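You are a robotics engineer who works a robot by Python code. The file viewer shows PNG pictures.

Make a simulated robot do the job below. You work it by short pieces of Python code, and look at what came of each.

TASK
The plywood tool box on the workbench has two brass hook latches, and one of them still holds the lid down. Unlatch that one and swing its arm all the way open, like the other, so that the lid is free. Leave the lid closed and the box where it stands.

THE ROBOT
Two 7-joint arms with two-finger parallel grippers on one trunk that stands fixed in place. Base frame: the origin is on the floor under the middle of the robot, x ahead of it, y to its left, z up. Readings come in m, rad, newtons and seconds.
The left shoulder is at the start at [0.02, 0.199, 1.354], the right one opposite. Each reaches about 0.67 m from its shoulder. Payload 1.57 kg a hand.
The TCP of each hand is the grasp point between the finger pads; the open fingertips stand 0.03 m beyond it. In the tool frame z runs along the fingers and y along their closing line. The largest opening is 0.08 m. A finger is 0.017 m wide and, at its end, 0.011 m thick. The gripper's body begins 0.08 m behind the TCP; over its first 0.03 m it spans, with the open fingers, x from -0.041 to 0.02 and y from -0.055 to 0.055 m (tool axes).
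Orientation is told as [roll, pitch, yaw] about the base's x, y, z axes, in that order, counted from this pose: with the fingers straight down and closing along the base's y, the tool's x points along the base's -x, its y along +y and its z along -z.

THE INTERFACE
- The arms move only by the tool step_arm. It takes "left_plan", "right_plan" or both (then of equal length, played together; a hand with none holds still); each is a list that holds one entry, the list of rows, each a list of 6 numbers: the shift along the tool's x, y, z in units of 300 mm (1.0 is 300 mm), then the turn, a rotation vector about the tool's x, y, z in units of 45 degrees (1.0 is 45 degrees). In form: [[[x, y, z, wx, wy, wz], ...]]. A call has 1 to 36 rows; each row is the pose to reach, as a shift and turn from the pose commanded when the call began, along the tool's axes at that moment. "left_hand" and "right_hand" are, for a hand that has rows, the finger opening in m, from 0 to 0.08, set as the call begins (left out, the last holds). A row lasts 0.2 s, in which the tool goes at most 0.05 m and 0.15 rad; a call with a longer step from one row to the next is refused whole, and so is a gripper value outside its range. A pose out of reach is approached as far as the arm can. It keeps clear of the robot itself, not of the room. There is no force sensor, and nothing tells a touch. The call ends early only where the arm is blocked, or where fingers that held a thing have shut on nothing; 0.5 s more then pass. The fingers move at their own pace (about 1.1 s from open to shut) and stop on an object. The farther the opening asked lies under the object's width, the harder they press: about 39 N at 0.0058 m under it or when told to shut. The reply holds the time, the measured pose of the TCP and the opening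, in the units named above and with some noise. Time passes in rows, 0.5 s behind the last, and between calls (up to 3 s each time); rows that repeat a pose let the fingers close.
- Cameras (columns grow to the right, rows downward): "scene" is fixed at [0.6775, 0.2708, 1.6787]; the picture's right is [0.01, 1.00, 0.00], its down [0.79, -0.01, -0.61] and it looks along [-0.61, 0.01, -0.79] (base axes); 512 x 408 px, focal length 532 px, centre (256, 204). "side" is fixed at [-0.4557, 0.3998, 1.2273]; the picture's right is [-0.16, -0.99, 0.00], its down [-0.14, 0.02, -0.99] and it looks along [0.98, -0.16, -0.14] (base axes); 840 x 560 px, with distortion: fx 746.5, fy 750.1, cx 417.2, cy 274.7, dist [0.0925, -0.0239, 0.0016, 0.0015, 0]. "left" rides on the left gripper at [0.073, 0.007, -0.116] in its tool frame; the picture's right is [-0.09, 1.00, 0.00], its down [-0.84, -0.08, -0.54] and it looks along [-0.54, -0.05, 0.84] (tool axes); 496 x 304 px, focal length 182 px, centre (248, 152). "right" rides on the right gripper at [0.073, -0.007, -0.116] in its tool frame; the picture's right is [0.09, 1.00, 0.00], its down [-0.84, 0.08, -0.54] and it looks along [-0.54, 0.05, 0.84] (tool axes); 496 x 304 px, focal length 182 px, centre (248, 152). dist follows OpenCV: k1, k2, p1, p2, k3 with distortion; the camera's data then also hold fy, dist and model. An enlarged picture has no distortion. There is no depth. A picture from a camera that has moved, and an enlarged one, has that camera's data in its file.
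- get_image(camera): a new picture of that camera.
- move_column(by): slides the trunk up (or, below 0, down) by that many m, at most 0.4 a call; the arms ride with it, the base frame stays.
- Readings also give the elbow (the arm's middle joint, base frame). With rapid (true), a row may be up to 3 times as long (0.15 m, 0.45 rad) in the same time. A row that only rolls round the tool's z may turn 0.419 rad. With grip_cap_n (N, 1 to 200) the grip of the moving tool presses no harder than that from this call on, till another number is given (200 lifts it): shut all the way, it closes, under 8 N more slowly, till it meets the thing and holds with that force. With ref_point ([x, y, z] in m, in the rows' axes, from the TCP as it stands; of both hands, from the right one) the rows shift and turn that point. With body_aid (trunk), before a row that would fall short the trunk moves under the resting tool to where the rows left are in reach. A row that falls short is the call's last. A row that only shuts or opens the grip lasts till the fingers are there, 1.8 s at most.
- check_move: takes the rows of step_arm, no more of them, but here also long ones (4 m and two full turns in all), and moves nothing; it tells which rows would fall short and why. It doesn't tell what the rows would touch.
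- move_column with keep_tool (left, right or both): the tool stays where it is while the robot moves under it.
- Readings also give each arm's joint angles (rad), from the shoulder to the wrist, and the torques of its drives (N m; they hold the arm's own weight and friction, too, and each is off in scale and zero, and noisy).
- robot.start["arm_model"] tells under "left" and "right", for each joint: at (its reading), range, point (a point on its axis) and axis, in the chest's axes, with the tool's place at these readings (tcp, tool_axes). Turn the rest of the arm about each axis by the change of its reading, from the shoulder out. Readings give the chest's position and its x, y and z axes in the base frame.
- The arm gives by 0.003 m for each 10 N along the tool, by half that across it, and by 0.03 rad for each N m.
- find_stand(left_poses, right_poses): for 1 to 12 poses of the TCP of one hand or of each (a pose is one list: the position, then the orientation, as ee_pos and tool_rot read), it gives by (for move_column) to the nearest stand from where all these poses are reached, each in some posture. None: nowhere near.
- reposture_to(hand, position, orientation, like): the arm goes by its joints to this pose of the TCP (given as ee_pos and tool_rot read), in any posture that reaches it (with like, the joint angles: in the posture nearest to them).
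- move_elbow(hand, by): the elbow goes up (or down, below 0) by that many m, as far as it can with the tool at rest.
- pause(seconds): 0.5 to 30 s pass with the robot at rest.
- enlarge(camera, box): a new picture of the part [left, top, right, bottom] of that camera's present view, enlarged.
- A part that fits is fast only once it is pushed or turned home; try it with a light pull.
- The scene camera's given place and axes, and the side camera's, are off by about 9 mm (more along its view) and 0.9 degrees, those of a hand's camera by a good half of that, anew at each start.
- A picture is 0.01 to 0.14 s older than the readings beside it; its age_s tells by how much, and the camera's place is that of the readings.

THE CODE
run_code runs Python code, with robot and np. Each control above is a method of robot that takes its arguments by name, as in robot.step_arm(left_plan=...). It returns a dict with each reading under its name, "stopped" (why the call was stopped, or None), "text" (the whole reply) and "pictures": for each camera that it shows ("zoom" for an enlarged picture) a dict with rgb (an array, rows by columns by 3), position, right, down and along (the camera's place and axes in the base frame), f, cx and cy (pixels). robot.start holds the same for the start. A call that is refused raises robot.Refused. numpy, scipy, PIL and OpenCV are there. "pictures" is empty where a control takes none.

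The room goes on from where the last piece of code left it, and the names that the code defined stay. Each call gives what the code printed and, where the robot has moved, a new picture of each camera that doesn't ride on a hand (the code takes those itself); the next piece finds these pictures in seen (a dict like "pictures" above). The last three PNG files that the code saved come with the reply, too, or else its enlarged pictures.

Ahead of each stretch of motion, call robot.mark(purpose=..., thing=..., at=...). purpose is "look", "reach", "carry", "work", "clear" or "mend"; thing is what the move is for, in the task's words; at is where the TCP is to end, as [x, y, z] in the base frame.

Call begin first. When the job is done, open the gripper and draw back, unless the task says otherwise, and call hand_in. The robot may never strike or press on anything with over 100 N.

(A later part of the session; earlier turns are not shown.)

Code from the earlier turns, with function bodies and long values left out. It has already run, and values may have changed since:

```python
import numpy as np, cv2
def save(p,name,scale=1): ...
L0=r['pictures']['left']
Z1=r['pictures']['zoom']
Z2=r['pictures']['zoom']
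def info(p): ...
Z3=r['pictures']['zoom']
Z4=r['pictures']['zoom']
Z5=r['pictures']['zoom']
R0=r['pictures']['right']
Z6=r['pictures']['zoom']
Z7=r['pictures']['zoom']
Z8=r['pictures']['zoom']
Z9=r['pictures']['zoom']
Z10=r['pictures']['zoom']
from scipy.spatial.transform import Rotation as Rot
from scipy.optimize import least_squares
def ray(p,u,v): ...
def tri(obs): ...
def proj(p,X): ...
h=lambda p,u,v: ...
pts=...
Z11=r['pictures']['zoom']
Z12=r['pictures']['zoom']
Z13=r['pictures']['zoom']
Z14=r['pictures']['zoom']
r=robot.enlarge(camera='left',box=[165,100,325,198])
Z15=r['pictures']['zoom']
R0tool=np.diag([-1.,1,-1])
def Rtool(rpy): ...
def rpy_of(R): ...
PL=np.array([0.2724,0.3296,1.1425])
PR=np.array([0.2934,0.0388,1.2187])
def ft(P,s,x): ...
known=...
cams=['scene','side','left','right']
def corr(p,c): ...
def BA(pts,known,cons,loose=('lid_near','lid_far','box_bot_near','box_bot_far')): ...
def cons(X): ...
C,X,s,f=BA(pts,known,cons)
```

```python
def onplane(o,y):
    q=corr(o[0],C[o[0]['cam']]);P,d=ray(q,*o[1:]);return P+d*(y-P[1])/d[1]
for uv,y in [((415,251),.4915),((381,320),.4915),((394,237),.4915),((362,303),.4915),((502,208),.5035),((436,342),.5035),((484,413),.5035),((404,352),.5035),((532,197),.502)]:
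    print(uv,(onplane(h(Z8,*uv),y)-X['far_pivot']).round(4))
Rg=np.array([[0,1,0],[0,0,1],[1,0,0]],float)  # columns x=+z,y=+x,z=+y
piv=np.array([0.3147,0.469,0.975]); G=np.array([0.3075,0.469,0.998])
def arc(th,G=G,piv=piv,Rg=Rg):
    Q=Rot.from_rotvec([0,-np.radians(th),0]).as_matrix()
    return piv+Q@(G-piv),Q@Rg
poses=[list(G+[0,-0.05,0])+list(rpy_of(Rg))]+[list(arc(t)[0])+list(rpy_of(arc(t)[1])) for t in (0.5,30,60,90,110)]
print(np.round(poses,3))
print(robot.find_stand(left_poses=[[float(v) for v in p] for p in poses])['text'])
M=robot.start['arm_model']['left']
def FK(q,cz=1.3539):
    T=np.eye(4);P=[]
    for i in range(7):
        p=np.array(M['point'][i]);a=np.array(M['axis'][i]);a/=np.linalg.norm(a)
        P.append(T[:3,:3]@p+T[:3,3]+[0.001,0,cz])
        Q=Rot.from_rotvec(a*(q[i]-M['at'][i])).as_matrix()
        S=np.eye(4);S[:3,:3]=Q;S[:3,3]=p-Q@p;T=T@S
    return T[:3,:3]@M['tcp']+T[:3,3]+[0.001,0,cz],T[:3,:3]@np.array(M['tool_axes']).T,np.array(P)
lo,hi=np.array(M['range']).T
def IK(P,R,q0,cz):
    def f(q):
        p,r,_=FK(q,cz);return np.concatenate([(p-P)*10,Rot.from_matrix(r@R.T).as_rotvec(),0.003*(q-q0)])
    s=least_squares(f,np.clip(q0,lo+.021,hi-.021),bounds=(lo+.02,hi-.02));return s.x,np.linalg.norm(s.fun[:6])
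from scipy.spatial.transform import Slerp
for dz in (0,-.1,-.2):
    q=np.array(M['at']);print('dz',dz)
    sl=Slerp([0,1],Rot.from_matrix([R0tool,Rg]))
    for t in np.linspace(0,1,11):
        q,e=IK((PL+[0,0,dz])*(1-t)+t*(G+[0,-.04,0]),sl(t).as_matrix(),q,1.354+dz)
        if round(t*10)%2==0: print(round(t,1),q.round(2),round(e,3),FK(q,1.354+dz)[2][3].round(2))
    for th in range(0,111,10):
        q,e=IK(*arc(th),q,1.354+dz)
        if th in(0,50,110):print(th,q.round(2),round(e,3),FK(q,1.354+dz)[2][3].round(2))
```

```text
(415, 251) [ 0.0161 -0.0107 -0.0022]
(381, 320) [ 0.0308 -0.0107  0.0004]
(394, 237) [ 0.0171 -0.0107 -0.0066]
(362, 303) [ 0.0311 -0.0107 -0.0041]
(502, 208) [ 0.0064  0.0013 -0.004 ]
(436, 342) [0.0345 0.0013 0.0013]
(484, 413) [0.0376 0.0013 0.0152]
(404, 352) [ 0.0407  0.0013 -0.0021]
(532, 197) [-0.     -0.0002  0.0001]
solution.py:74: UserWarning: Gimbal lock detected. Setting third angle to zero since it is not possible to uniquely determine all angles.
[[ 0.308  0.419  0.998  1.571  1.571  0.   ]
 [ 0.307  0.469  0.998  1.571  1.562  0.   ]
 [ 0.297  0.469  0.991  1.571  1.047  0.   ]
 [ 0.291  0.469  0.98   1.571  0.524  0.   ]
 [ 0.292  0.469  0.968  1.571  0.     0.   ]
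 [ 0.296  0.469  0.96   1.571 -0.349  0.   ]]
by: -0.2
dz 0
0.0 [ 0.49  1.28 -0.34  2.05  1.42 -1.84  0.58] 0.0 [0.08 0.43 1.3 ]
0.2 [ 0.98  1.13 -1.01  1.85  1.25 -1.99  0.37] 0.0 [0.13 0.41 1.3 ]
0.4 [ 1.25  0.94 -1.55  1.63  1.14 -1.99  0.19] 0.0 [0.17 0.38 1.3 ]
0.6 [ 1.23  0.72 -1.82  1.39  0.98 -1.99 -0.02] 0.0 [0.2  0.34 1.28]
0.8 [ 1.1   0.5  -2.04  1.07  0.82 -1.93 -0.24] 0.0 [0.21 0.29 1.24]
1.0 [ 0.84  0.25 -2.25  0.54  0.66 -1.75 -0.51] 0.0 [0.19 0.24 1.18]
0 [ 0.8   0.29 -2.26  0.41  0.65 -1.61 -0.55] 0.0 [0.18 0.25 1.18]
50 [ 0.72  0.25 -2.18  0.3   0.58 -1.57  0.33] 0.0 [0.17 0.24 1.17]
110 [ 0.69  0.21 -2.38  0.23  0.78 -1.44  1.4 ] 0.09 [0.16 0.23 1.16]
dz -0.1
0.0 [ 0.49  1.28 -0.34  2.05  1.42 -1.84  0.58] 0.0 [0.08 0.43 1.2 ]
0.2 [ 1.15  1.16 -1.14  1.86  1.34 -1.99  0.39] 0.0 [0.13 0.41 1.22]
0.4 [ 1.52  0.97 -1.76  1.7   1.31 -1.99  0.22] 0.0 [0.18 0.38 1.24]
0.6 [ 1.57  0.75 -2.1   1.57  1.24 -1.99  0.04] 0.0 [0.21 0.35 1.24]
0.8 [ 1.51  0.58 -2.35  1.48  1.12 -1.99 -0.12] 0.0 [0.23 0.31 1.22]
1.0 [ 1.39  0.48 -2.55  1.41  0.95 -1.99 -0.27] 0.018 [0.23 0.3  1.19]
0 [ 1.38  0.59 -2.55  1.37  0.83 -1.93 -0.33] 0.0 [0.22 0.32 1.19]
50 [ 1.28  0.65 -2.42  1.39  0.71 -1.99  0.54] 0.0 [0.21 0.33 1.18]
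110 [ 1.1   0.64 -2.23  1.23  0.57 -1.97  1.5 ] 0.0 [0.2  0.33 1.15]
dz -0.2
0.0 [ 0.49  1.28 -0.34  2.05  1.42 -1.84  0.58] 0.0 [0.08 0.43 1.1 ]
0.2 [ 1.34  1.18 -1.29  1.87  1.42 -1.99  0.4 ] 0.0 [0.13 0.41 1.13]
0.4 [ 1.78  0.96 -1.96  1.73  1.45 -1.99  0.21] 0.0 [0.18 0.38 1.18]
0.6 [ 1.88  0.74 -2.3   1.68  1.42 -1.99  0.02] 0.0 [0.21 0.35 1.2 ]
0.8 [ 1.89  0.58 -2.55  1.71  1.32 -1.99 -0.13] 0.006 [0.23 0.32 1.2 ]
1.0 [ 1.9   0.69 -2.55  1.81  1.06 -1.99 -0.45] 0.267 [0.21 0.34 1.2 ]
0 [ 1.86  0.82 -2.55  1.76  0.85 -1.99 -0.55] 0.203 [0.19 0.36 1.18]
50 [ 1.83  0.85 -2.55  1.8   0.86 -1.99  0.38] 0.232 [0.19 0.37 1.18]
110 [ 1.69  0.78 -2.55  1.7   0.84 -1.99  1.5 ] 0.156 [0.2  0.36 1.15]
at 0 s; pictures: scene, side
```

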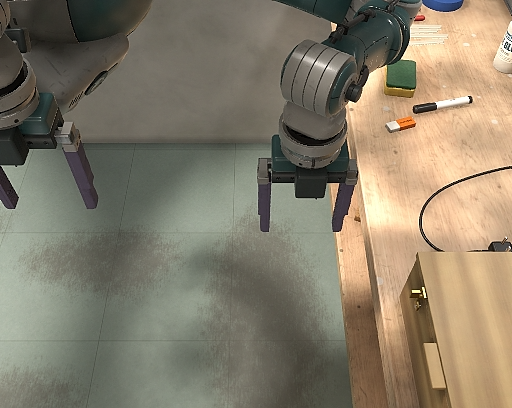

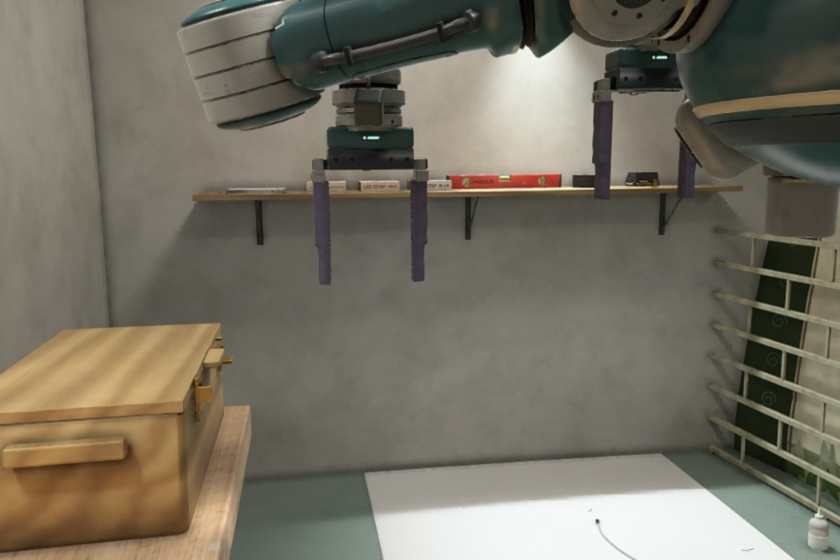

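```python
def rows_from(P0,R0_,poses):
    out=[]
    for P,R in poses:
        out.append([float(v) for v in list(R0_.T@(P-P0)/0.3)+list(Rot.from_matrix(R0_.T@R).as_rotvec()/(np.pi/4))])
    return out
sl=Slerp([0,1],Rot.from_matrix([R0tool,Rg]))
for dz in (0,-0.04,-0.06,-0.08):
    off=np.array([0,0,-dz])
    path=[(PL*(1-t)+t*(G+[0,-.035,0]+off),sl(t).as_matrix()) for t in np.linspace(0,1,17)[1:]]
    path+=[(arc(t)[0]+off,arc(t)[1]) for t in range(0,91,10)]
    path+=[(arc(85)[0]+off+[0,-0.06,0],arc(85)[1])]
    r=robot.check_move(left_plan=[rows_from(PL,R0tool,path)]);print(dz,r['text'])
    q=np.array(M['at'])
    for i,(P,R) in enumerate(path):
        q,e=IK(P,R,q,1.354)
        if i in (15,16,20,25,26):print(i,q.round(2),round(e,3))
```

```text
0 left hand would fall short: row 24, 25, 26, 27 (row 24: the arm is stretched; short by 0.005 m and 0.105 rad; the last pose is in reach with the trunk moved by -0.05 m; with body_aid the robot looks for a place from which the rows are in reach)
15 [ 0.83  0.26 -2.24  0.53  0.65 -1.74 -0.51] 0.0
16 [ 0.8   0.29 -2.25  0.41  0.65 -1.61 -0.55] 0.0
20 [ 0.76  0.3  -2.18  0.42  0.58 -1.62  0.18] 0.0
25 [ 0.69  0.21 -2.32  0.23  0.72 -1.48  1.04] 0.054
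26 [ 0.69  0.08 -2.3   0.23  0.73 -1.63  0.95] 0.029
-0.04 every row is in reach
15 [ 1.08  0.42 -2.37  1.02  0.76 -1.91 -0.38] 0.0
16 [ 1.08  0.48 -2.39  0.98  0.73 -1.82 -0.4 ] 0.0
20 [ 1.    0.52 -2.28  0.99  0.63 -1.85  0.3 ] 0.0
25 [ 0.87  0.47 -2.13  0.81  0.5  -1.81  1.11] 0.0
26 [ 0.88  0.37 -2.11  0.89  0.55 -1.97  1.05] 0.0
-0.06 every row is in reach
15 [ 1.18  0.45 -2.43  1.17  0.82 -1.95 -0.34] 0.0
16 [ 1.19  0.52 -2.46  1.13  0.78 -1.86 -0.36] 0.0
20 [ 1.11  0.57 -2.34  1.15  0.67 -1.91  0.33] 0.0
25 [ 0.96  0.55 -2.18  1.01  0.53 -1.89  1.14] 0.0
26 [ 1.05  0.38 -2.35  1.08  0.79 -1.99  1.17] 0.0
-0.08 every row is in reach
15 [ 1.29  0.48 -2.5   1.29  0.88 -1.97 -0.3 ] 0.0
16 [ 1.3   0.54 -2.54  1.26  0.83 -1.88 -0.33] 0.0
20 [ 1.21  0.6  -2.41  1.28  0.72 -1.94  0.36] 0.0
25 [ 1.06  0.61 -2.24  1.16  0.58 -1.94  1.17] 0.0
26 [ 1.18  0.39 -2.48  1.22  0.93 -1.99  1.25] 0.0
at 0 s; pictures: scene, side
```

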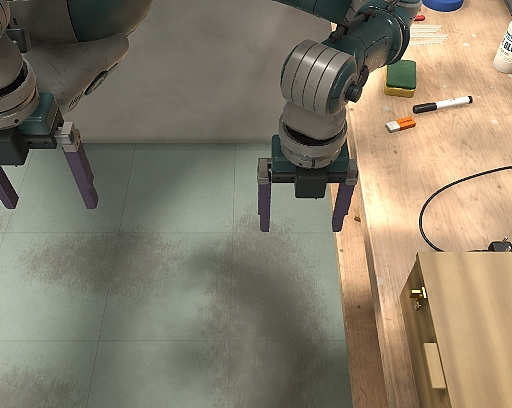

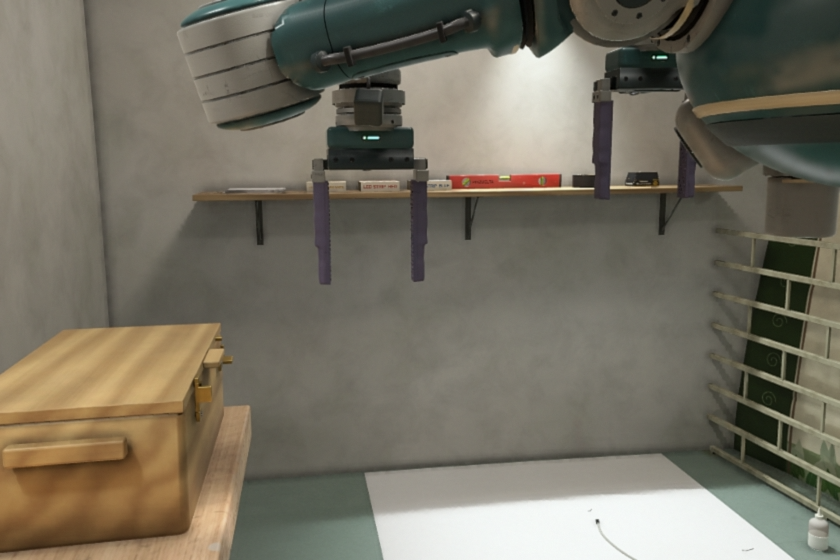

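```python
pre=G+[0,-0.028,0]
robot.mark(purpose='reach',thing='the closed brass hook latch',at=[float(v) for v in G])
r=robot.move_column(by=-0.045);print(r['text'])
Pc=PL+[0,0,-0.045];Rc=R0tool.copy()
print(Pc,r['left_ee_pos'])
def go(poses,**kw):
    global Pc,Rc,last
    r=robot.step_arm(left_plan=[rows_from(Pc,Rc,poses)],**kw)
    Pc,Rc=poses[-1];last=r
    print(r['text']);print('stopped',r['stopped'])
    print('err mm',((np.array(r['left_ee_pos'])-Pc)*1000).round(1),'rot',Rot.from_matrix(Rtool(r['left_tool_rot'])@Rc.T).as_rotvec().round(3))
    return r
if np.linalg.norm(Pc-r['left_ee_pos'])<0.004:
    w=np.array([.35,.7]+[1]*14+[.7,.45,.2]);ts=np.cumsum(w)/w.sum();ts[-1]=1
    P0=Pc.copy()
    r=go([(P0*(1-t)+t*pre,sl(t).as_matrix()) for t in ts],left_hand=0.026)
    L1=robot.get_image(camera='left')['pictures']['left'];save(L1,'l1.png',2);print(info(L1))
```

```text
time_s: 1.2
left_ee_pos: [0.2715, 0.3295, 1.0986]
left_tool_rot: [-0.001, 0.001, 0.002]
left_grip_width: 0.0798
left_joint angles: [0.501, 1.274, -0.34, 2.051, 1.415, -1.847, 0.581]
left_joint torques: [4.26, 5.18, 3.87, 0.34, -0.08, 0.06, 0.04]
left_elbow: [0.0804, 0.4289, 1.251]
right_ee_pos: [0.2932, 0.0384, 1.1744]
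right_tool_rot: [0.0, -0.001, -0.001]
right_grip_width: 0.0802
right_joint angles: [1.625, 0.0, -1.321, 1.522, -1.527, 1.822, -1.607]
right_joint torques: [8.08, 1.03, 3.83, 0.32, -0.11, -0.04, 0.06]
right_elbow: [0.2569, -0.1747, 1.3255]
trunk travel left (down, up): [-0.684, 0.556]
chest position: [0.0002, 0.0003, 1.3077]
chest axes: [[1.0, 0.0, 0.0], [0.0, 1.0, 0.0], [0.0, 0.0, 1.0]]
[0.2724 0.3296 1.0975] [0.2715, 0.3295, 1.0986]
time_s: 5.4
left_ee_pos: [0.3068, 0.4412, 0.998]
left_tool_rot: [-2.956, 1.569, 1.755]
left_grip_width: 0.0261
left_joint angles: [1.075, 0.469, -2.304, 1.051, 0.688, -1.932, -0.407]
left_joint torques: [7.49, 1.65, 1.29, -0.87, -0.37, -0.83, 0.1]
left_elbow: [0.2078, 0.2905, 1.1866]
right_ee_pos: [0.2932, 0.0384, 1.174]
right_tool_rot: [0.0, -0.001, -0.001]
right_grip_width: 0.0802
right_joint angles: [1.625, 0.0, -1.321, 1.522, -1.527, 1.822, -1.607]
right_joint torques: [8.29, 0.43, 4.04, 0.41, -0.01, 0.05, 0.04]
right_elbow: [0.2569, -0.1747, 1.3255]
left joints allow a turn about the tool's z of: [2.618, -3.491]
trunk travel left (down, up): [-0.684, 0.556]
chest position: [0.0002, 0.0003, 1.3074]
chest axes: [[1.0, 0.0, -0.0001], [0.0, 1.0, 0.0], [0.0001, 0.0, 1.0]]
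stopped None
err mm [-0.7  0.2  0. ] rot [ 0.002  0.    -0.001]
{'position': array([0.3147, 0.3255, 1.0701]), 'right': array([ 0.9957, -0.0031, -0.0928]), 'down': array([-0.0799, -0.5393, -0.8383]), 'along': array([-0.0474,  0.8421, -0.5371]), 'f': 181.9, 'cx': 248.0, 'cy': 152.0, 'age_s': 0.028}
at 5 s; pictures: scene, side, l1.png
```

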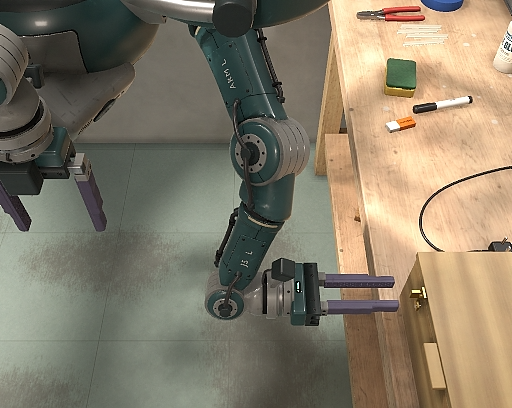

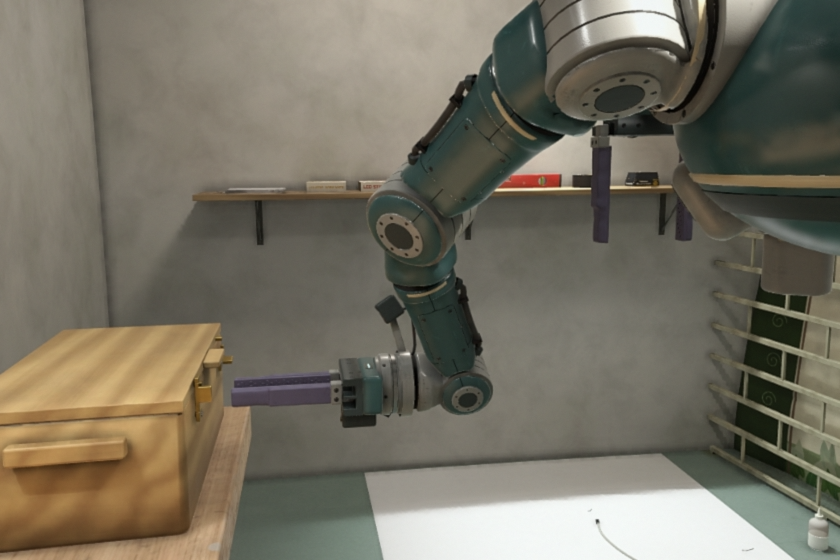

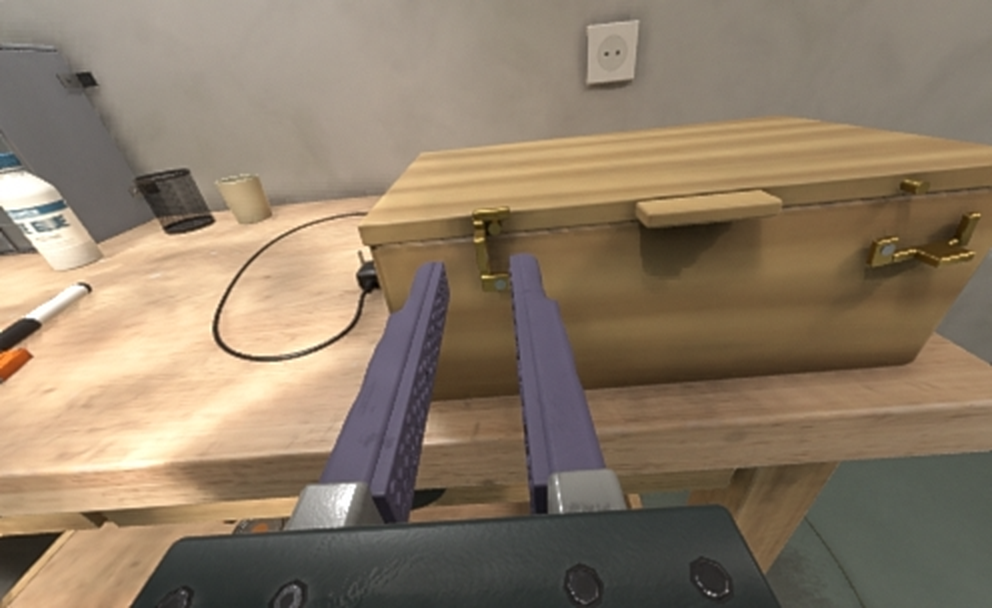

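```python
def zoom(cam,box,name,scale):
    p=robot.enlarge(camera=cam,box=box)['pictures']['zoom'];p['cam']=cam;save(p,name,scale);return p
A1=zoom('left',[200,95,290,155],'a1.png',2)
A2=zoom('side',[185,365,260,420],'a2.png',1)
A3=zoom('scene',[370,265,440,321],'a3.png',2)
Pm=np.array(last['left_ee_pos'])
for p,sc in ((A1,2),(A2,1),(A3,2)):
    q=corr(p,C[p['cam']]);print(p['cam'])
    for k in list(X)[:8]: print(k,(proj(q,X[k])*sc).round())
    for sx in(-1,1):
        for sz in (1,-1): print('tip',sx,sz,(proj(q,Pm+[sx*0.0135,0.03,sz*0.0085])*sc).round())
```

```text
left
tab_top_out_m [418. 239.]
tab_top_out_p [458. 233.]
tab_bot_out_m [434. 388.]
bill_m_out [409.  96.]
bill_m_in [410.  85.]
bill_p_out [588.  78.]
pin [517. 180.]
pivot [543. 464.]
tip -1 1 [258. 336.]
tip -1 -1 [292. 513.]
tip 1 1 [585. 306.]
tip 1 -1 [600. 486.]
side
tab_top_out_m [299. 223.]
tab_top_out_p [303. 210.]
tab_bot_out_m [305. 374.]
bill_m_out [168. 137.]
bill_m_in [135. 138.]
bill_p_out [190.  89.]
pin [209. 190.]
pivot [215. 497.]
tip -1 1 [498. 239.]
tip -1 -1 [506. 407.]
tip 1 1 [521. 161.]
tip 1 -1 [529. 324.]
scene
tab_top_out_m [610. 371.]
tab_top_out_p [617. 405.]
tab_bot_out_m [573. 444.]
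bill_m_out [758. 322.]
bill_m_in [791. 321.]
bill_p_out [793. 480.]
pin [731. 452.]
pivot [660. 602.]
tip -1 1 [381. 254.]
tip -1 -1 [345. 339.]
tip 1 1 [428. 503.]
tip 1 -1 [390. 586.]
at 5 s; pictures: a1.png, a2.png, a3.png
```

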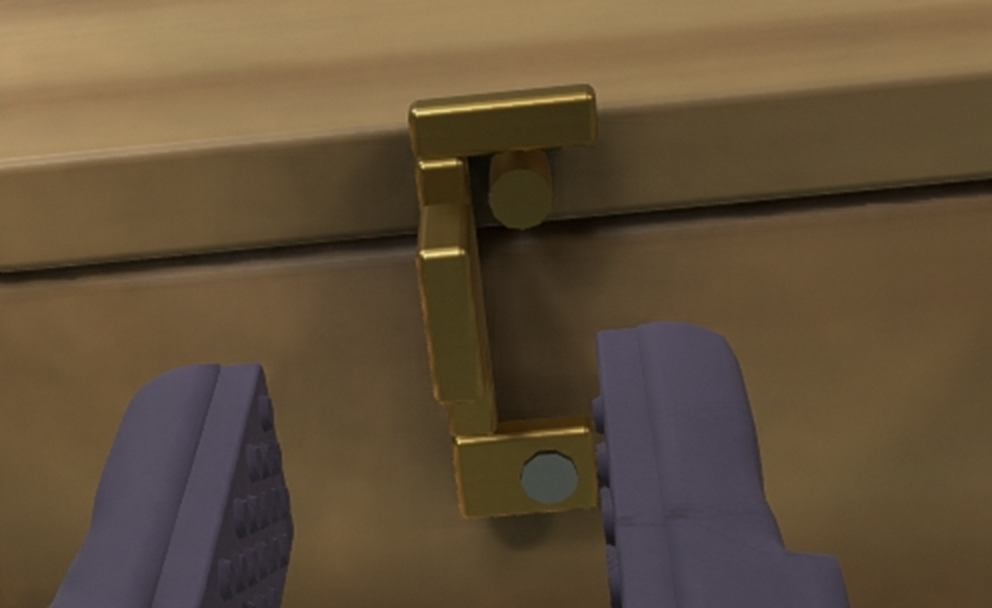

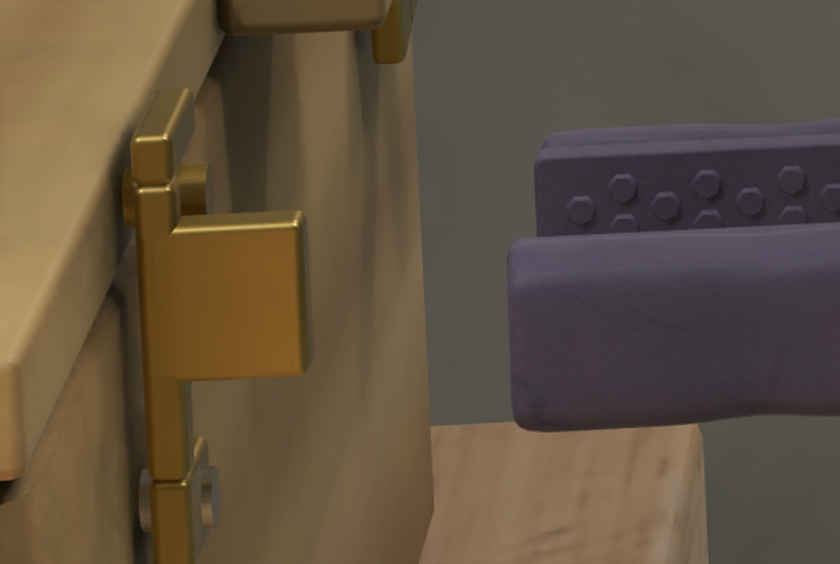

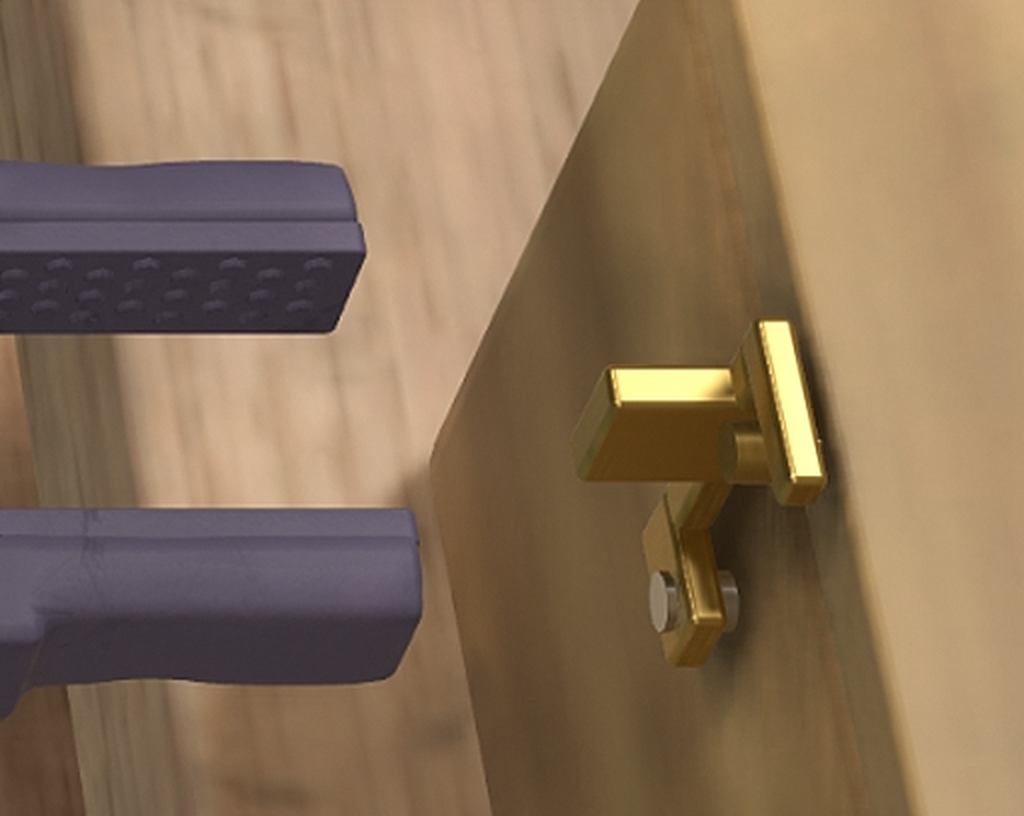

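```python
for k,uv in {'tab_top_out_m':(421,254),'tab_top_out_p':(463,250),'tab_bot_out_m':(437,402),'bill_m_out':(413,108),'bill_p_out':(591,92),'pin':(521,198),'pivot':(549,476)}.items():
    pts[k].append(h(A1,*uv))
A4=zoom('left',[420,80,496,140],'a4.png',2)
Pn=(Pm+Pc)/2
tips={(-1,1):[h(A1,261,364),h(A3,366,252)],(-1,-1):[h(A1,294,535),h(A3,333,333)],(1,1):[h(A1,598,332),h(A3,413,509),(A2,537,152)]}
kn2=known+[(Pn+[k[0]*0.0138,0.0295,k[1]*0.0085],o) for k,v in tips.items() for o in v]
C,X,s,f=BA(pts,kn2,cons);print(s.cost)
for k in X: print(k,X[k].round(4))
ctri=lambda obs:tri([(corr(o[0],C[o[0]['cam']]),o[1],o[2]) for o in obs])
for k,v in tips.items():
    P,e=ctri(v);print(k,(P-Pc).round(4),e)
```

```text
35.65207233482806
tab_top_out_m [0.3056 0.4923 1.0047]
tab_top_out_p [0.3095 0.4922 1.0048]
tab_bot_out_m [0.3053 0.4923 0.9893]
bill_m_out [0.3056 0.5043 1.0143]
bill_m_in [0.3055 0.5074 1.0143]
bill_p_out [0.3225 0.5043 1.0143]
pin [0.315  0.502  1.0057]
pivot [0.3149 0.5028 0.9741]
lid_near [0.2451 0.51   1.0112]
lid_far [0.5833 0.5116 1.0116]
far_pin [0.516  0.5024 1.0058]
far_pivot [0.5161 0.5037 0.9739]
box_bot_near [0.2497 0.5107 0.8824]
box_bot_far [0.5775 0.5113 0.8827]
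(-1, 1) [-0.0144  0.0296  0.0073] [np.float64(0.1), np.float64(0.1)]
(-1, -1) [-0.0146  0.0298 -0.0093] [np.float64(0.2), np.float64(0.2)]
(1, 1) [0.0137 0.0293 0.008 ] [np.float64(0.5), np.float64(0.0), np.float64(0.4)]
at 5 s; pictures: a4.png
```

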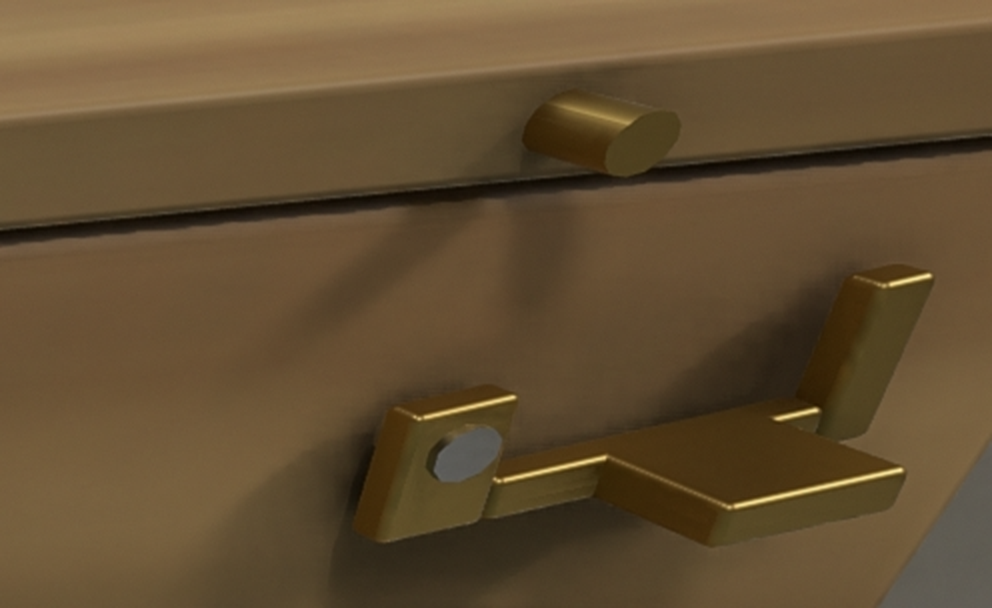

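```python
for a,b,y in [((731,508),(902,468),.4932),((497,482),(818,410),.5052)]:
    d=onplane(h(A4,*b),y)-onplane(h(A4,*a),y);print('far angle',np.degrees(np.arctan2(d[0],d[2])).round(1))
G=np.array([0.3078,0.4708,0.9975]);piv=np.array([0.3152,0.4708,0.9747])
robot.mark(purpose='reach',thing='the tab of the closed brass hook latch',at=[float(v) for v in G])
P0=Pc.copy()
r=go([(P0+(G-P0)*t,Rg) for t in (.2,.5,.75,.92,1)])
if r['stopped'] is None and np.linalg.norm(G-r['left_ee_pos'])<0.002:
    r=go([(G,Rg)],left_hand=0.0,grip_cap_n=14)
B1=zoom('left',[200,100,290,160],'b1.png',2)
B2=zoom('side',[185,365,260,420],'b2.png',1)
B3=zoom('scene',[370,265,440,321],'b3.png',2)
```

```text
far angle 78.8
far angle 80.0
time_s: 6.7
left_ee_pos: [0.3072, 0.4708, 0.9981]
left_tool_rot: [2.715, 1.567, 1.146]
left_grip_width: 0.0261
left_joint angles: [1.073, 0.524, -2.316, 1.016, 0.656, -1.854, -0.429]
left_joint torques: [7.4, 2.09, 1.2, -1.38, -0.4, -0.7, 0.05]
left_elbow: [0.202, 0.3059, 1.189]
right_ee_pos: [0.2933, 0.0383, 1.174]
right_tool_rot: [0.0, -0.001, -0.001]
right_grip_width: 0.0802
right_joint angles: [1.625, 0.0, -1.321, 1.522, -1.529, 1.822, -1.607]
right_joint torques: [8.4, 0.23, 4.13, 0.2, -0.02, 0.04, 0.04]
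right_elbow: [0.2569, -0.1747, 1.3255]
left joints allow a turn about the tool's z of: [2.618, -3.84]
trunk travel left (down, up): [-0.684, 0.556]
chest position: [0.0002, 0.0003, 1.3073]
chest axes: [[1.0, 0.0, 0.0], [0.0, 1.0, 0.0], [0.0, 0.0, 1.0]]
stopped None
err mm [-0.6  0.   0.6] rot [ 0.003 -0.002  0.002]
time_s: 9.2
left_ee_pos: [0.3072, 0.4711, 0.9982]
left_tool_rot: [1.885, 1.565, 0.312]
left_grip_width: 0.0048
left_joint angles: [1.073, 0.527, -2.316, 1.023, 0.653, -1.855, -0.422]
left_joint torques: [6.73, 2.4, 1.01, -1.11, 0.05, -1.17, 0.0]
left_elbow: [0.2041, 0.3026, 1.1894]
right_ee_pos: [0.2936, 0.0384, 1.1741]
right_tool_rot: [0.0, -0.001, -0.001]
right_grip_width: 0.0802
right_joint angles: [1.625, 0.0, -1.321, 1.522, -1.527, 1.822, -1.607]
right_joint torques: [8.49, 0.47, 4.26, 0.33, -0.02, 0.04, 0.04]
right_elbow: [0.2569, -0.1747, 1.3255]
left joints allow a turn about the tool's z of: [2.618, -3.84]
trunk travel left (down, up): [-0.684, 0.556]
chest position: [0.0005, 0.0003, 1.3073]
chest axes: [[1.0, 0.0, 0.0004], [0.0, 1.0, 0.0], [-0.0004, 0.0, 1.0]]
stopped None
err mm [-0.6  0.3  0.7] rot [ 0.002 -0.006 -0.002]
at 9 s; pictures: scene, side, b1.png, b2.png, b3.png
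```

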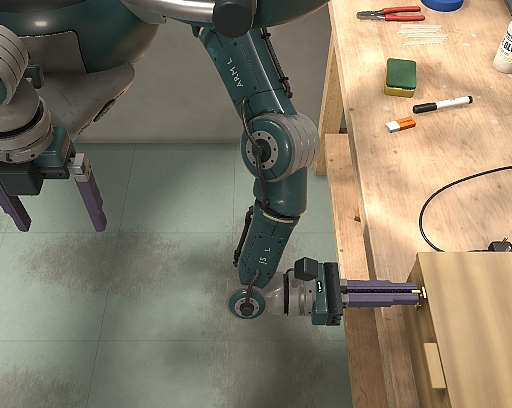

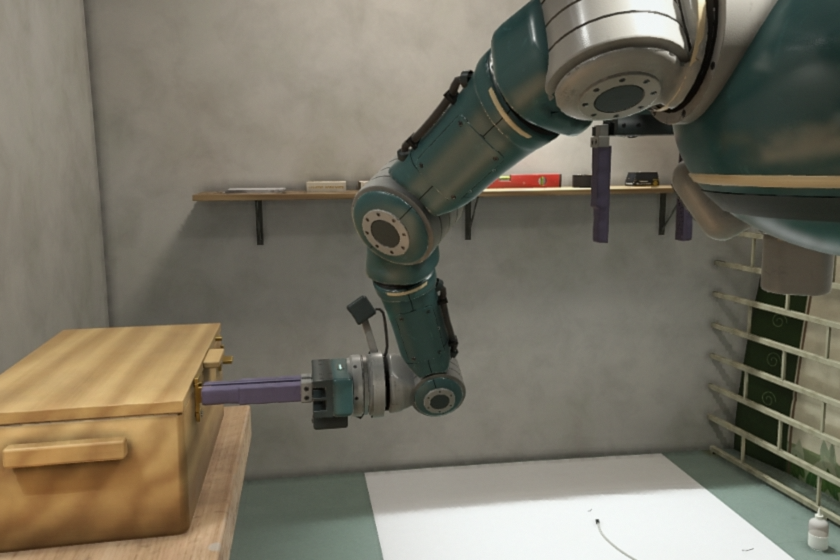

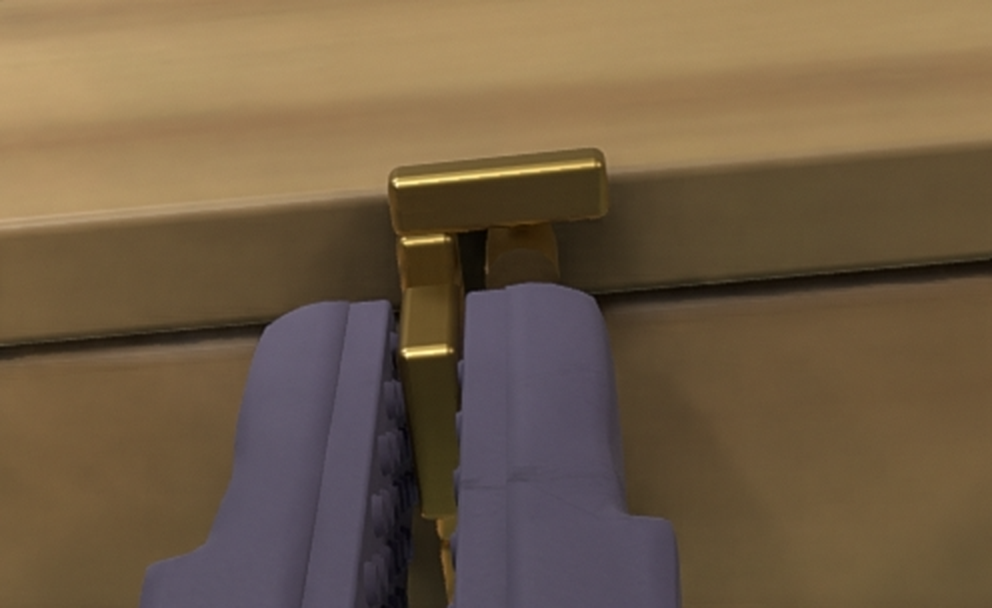

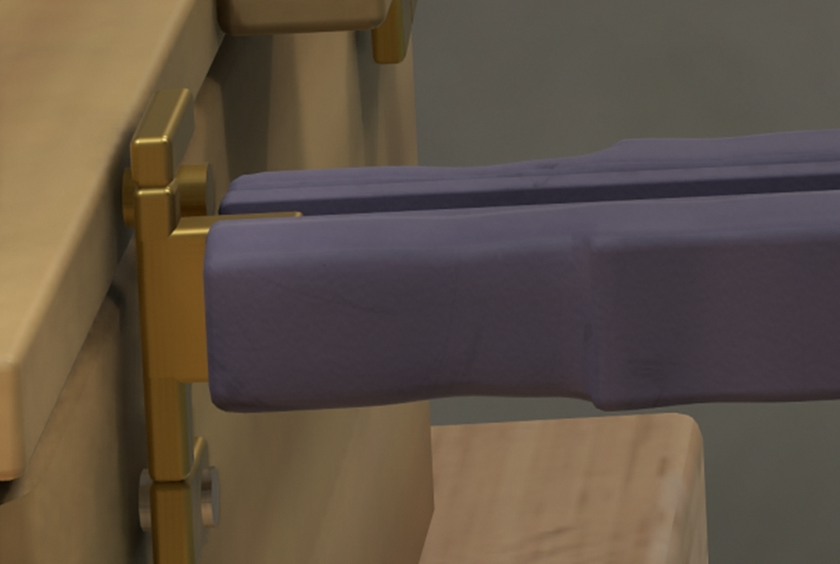

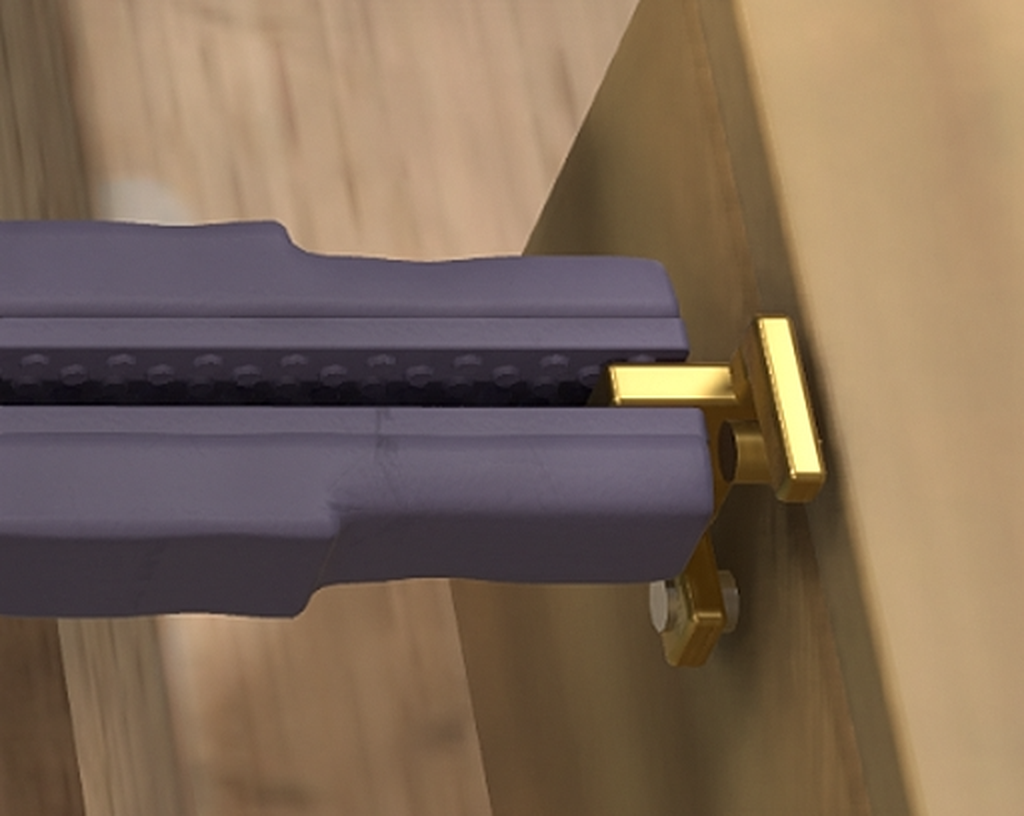

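```python
angs=[2,6,11,17,23,29,35,41,47,53,59,65,70,74,77,79.5,81]
path=[arc(t,G,piv,Rg) for t in angs]
ck=robot.check_move(left_plan=[rows_from(Pc,Rc,path)])['text'];print(ck)
if 'every row' in ck:
    robot.mark(purpose='work',thing='the arm of the brass hook latch',at=[float(v) for v in path[-1][0]])
    r=go(path)
    D1=zoom('left',[195,100,295,175],'d1.png',2)
    D2=zoom('side',[175,365,265,435],'d2.png',1)
    D3=zoom('scene',[370,255,450,321],'d3.png',2)
```

```text
every row is in reach
time_s: 12.9
left_ee_pos: [0.2896, 0.4712, 0.9712]
left_tool_rot: [1.572, 0.167, 0.003]
left_grip_width: 0.0049
left_joint angles: [0.852, 0.543, -1.993, 0.904, 0.375, -1.871, 0.895]
left_joint torques: [6.0, 1.73, 1.79, -1.18, -0.41, -0.55, 0.27]
left_elbow: [0.1732, 0.3033, 1.1571]
right_ee_pos: [0.2933, 0.0384, 1.1741]
right_tool_rot: [0.0, -0.001, -0.001]
right_grip_width: 0.0802
right_joint angles: [1.625, 0.0, -1.321, 1.522, -1.527, 1.822, -1.607]
right_joint torques: [8.26, 0.56, 3.99, 0.45, -0.08, 0.04, 0.03]
right_elbow: [0.2569, -0.1747, 1.3255]
left joints allow a turn about the tool's z of: [4.014, -2.269]
trunk travel left (down, up): [-0.684, 0.556]
chest position: [0.0002, 0.0003, 1.3074]
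chest axes: [[1.0, 0.0, 0.0], [0.0, 1.0, 0.0], [0.0, 0.0, 1.0]]
stopped None
err mm [-1.9  0.4  0.2] rot [0.001 0.01  0.003]
at 13 s; pictures: scene, side, d1.png, d2.png, d3.png
```

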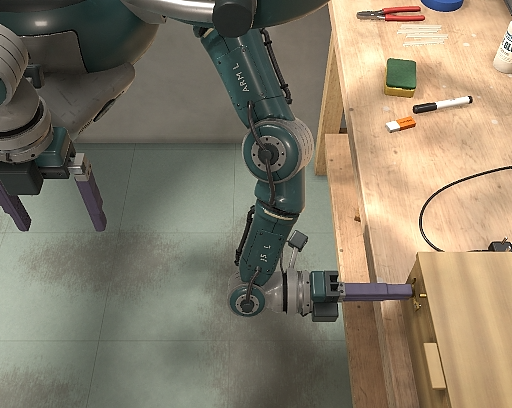

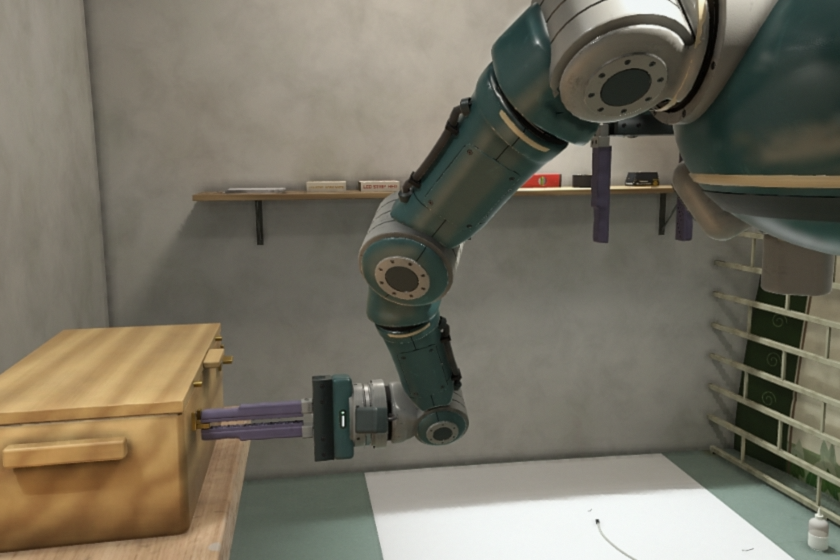

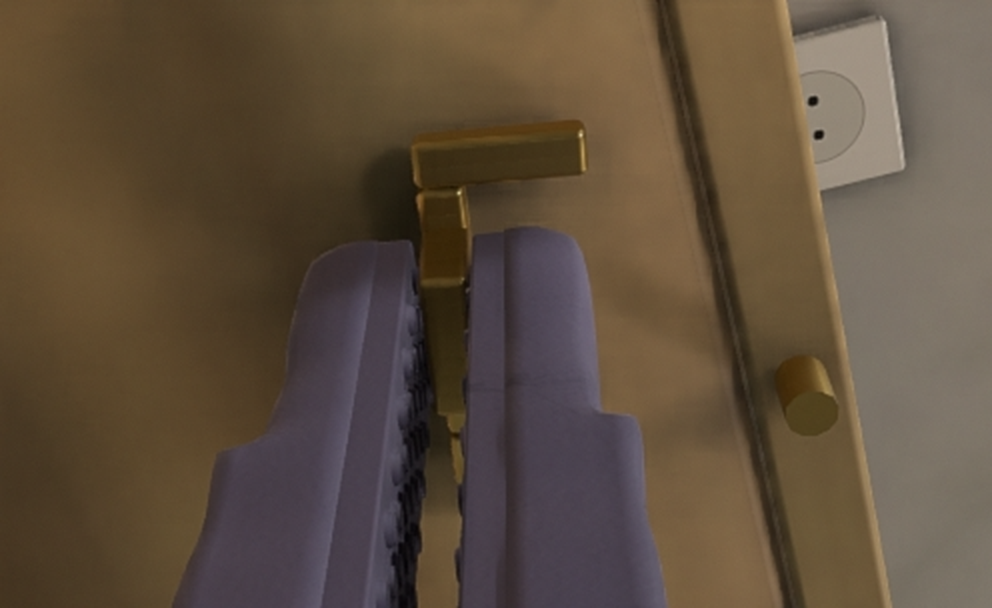

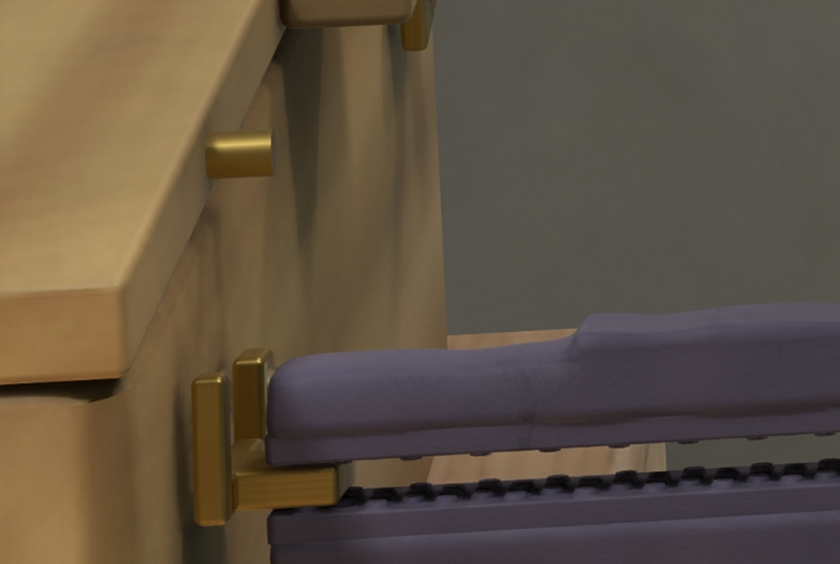

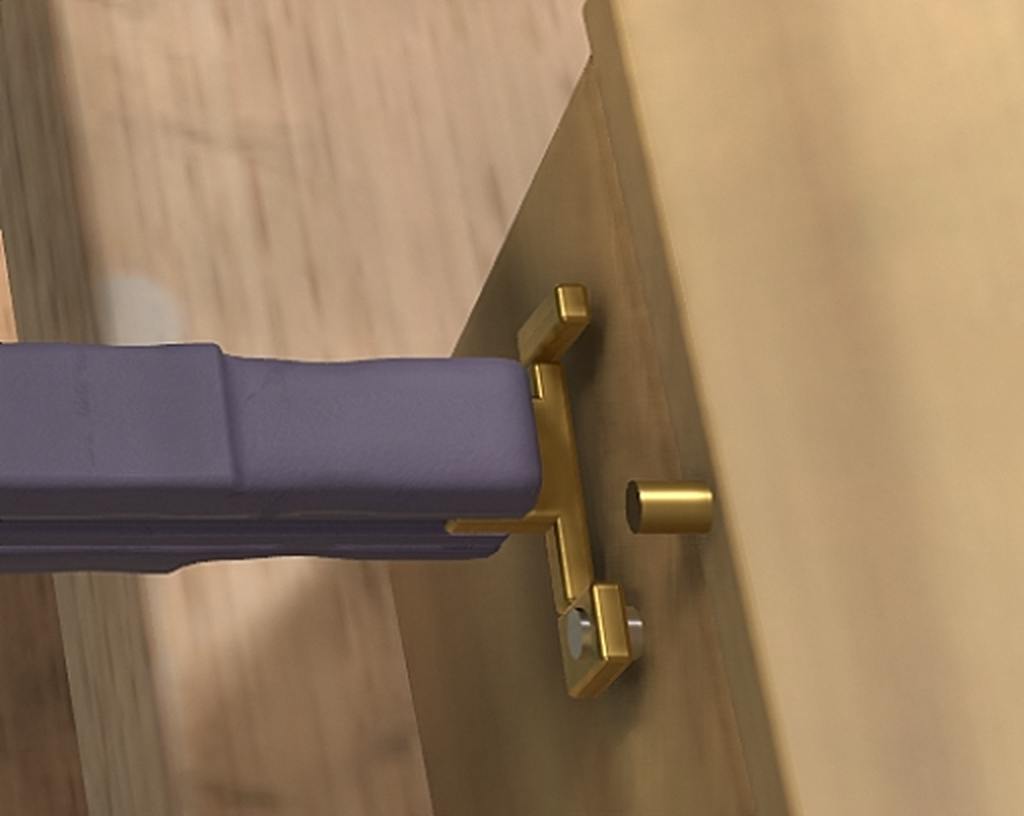

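```python
def ang(P): d=P-X['pivot'];return np.degrees(np.arctan2(-d[0],d[2])),np.hypot(d[0],d[2])
for k,obs in {'bill_p_out':[h(D1,581,130),(D2,222,379),h(D3,560,288)],'bill_m_out':[h(D1,417,150),(D2,226,521),h(D3,518,335)]}.items():
    for ob in (obs,obs[1:]):
        P,e=ctri(ob);print(k,P.round(4),e,ang(P),ang(X[k]),ang(P)[0]-ang(X[k])[0])
```

```text
bill_p_out [0.2769 0.5044 0.988 ] [np.float64(0.7), np.float64(0.6), np.float64(0.4)] (np.float64(69.90349672869287), np.float64(0.04049746769579318)) (np.float64(-10.733930301571096), np.float64(0.04095340254664183)) 80.63742703026396
bill_p_out [0.2769 0.5043 0.9886] [np.float64(0.2), np.float64(0.2)] (np.float64(69.06507510920741), np.float64(0.04068327663927606)) (np.float64(-10.733930301571096), np.float64(0.04095340254664183)) 79.7990054107785
bill_m_out [0.274  0.504  0.9712] [np.float64(0.8), np.float64(0.3), np.float64(0.6)] (np.float64(93.96361629355589), np.float64(0.04098572853341457)) (np.float64(13.014852816352853), np.float64(0.04130391831950651)) 80.94876347720303
bill_m_out [0.2737 0.5041 0.9717] [np.float64(0.0), np.float64(0.0)] (np.float64(93.27124314607181), np.float64(0.0413138490688148)) (np.float64(13.014852816352853), np.float64(0.04130391831950651)) 80.25639032971895
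at 13 s; pictures: none, as the robot has not moved
```

```python
P0=Pc.copy();back=np.array([0,-0.075,0])
path=[(P0+back*t,Rc) for t in (.07,.22,.45,.7,.9,1)]
ck=robot.check_move(left_plan=[rows_from(Pc,Rc,path)])['text'];print(ck)
if 'every row' in ck:
    robot.mark(purpose='clear',thing='the brass hook latch',at=[float(v) for v in path[-1][0]])
    r=go([(Pc,Rc)],left_hand=0.026)
    if r['left_grip_width']>0.015: r=go(path)
    E1=zoom('left',[170,50,330,160],'e1.png',2)
    E2=zoom('side',[150,310,280,440],'e2.png',1)
    E3=zoom('scene',[370,255,450,321],'e3.png',2)
```

```text
every row is in reach
time_s: 13.6
left_ee_pos: [0.2896, 0.4711, 0.9711]
left_tool_rot: [1.572, 0.158, 0.002]
left_grip_width: 0.0256
left_joint angles: [0.85, 0.545, -1.991, 0.904, 0.374, -1.871, 0.902]
left_joint torques: [6.55, 2.69, 1.34, -0.96, -0.41, -0.78, 0.07]
left_elbow: [0.1732, 0.3033, 1.1571]
right_ee_pos: [0.2933, 0.0384, 1.174]
right_tool_rot: [0.0, -0.001, -0.001]
right_grip_width: 0.0802
right_joint angles: [1.625, 0.0, -1.321, 1.522, -1.527, 1.822, -1.607]
right_joint torques: [8.37, 0.4, 4.17, 0.38, -0.03, 0.03, 0.0]
right_elbow: [0.2569, -0.1747, 1.3255]
left joints allow a turn about the tool's z of: [4.014, -2.269]
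trunk travel left (down, up): [-0.684, 0.556]
chest position: [0.0002, 0.0003, 1.3073]
chest axes: [[1.0, 0.0, 0.0], [0.0, 1.0, 0.0], [0.0, 0.0, 1.0]]
stopped None
err mm [-1.9  0.3  0.1] rot [0.001 0.001 0.002]
time_s: 15.3
left_ee_pos: [0.2916, 0.3949, 0.9725]
left_tool_rot: [1.572, 0.158, 0.002]
left_grip_width: 0.0256
left_joint angles: [0.935, 0.346, -2.19, 0.948, 0.648, -2.011, 1.025]
left_joint torques: [6.66, 0.4, 1.59, -1.06, -0.35, -0.89, -0.02]
left_elbow: [0.1995, 0.261, 1.1581]
right_ee_pos: [0.2932, 0.0384, 1.1739]
right_tool_rot: [0.0, -0.001, -0.001]
right_grip_width: 0.0802
right_joint angles: [1.623, 0.0, -1.323, 1.522, -1.529, 1.82, -1.607]
right_joint torques: [8.49, 0.82, 4.02, 0.44, -0.05, 0.05, 0.04]
right_elbow: [0.2604, -0.1747, 1.3281]
left joints allow a turn about the tool's z of: [4.014, -1.92]
trunk travel left (down, up): [-0.684, 0.556]
chest position: [0.0002, 0.0003, 1.3079]
chest axes: [[1.0, 0.0, 0.0], [0.0, 1.0, 0.0], [0.0, 0.0, 1.0]]
stopped None
err mm [ 0.1 -0.9  1.5] rot [0.001 0.001 0.002]
at 15 s; pictures: scene, side, e1.png, e2.png, e3.png
```

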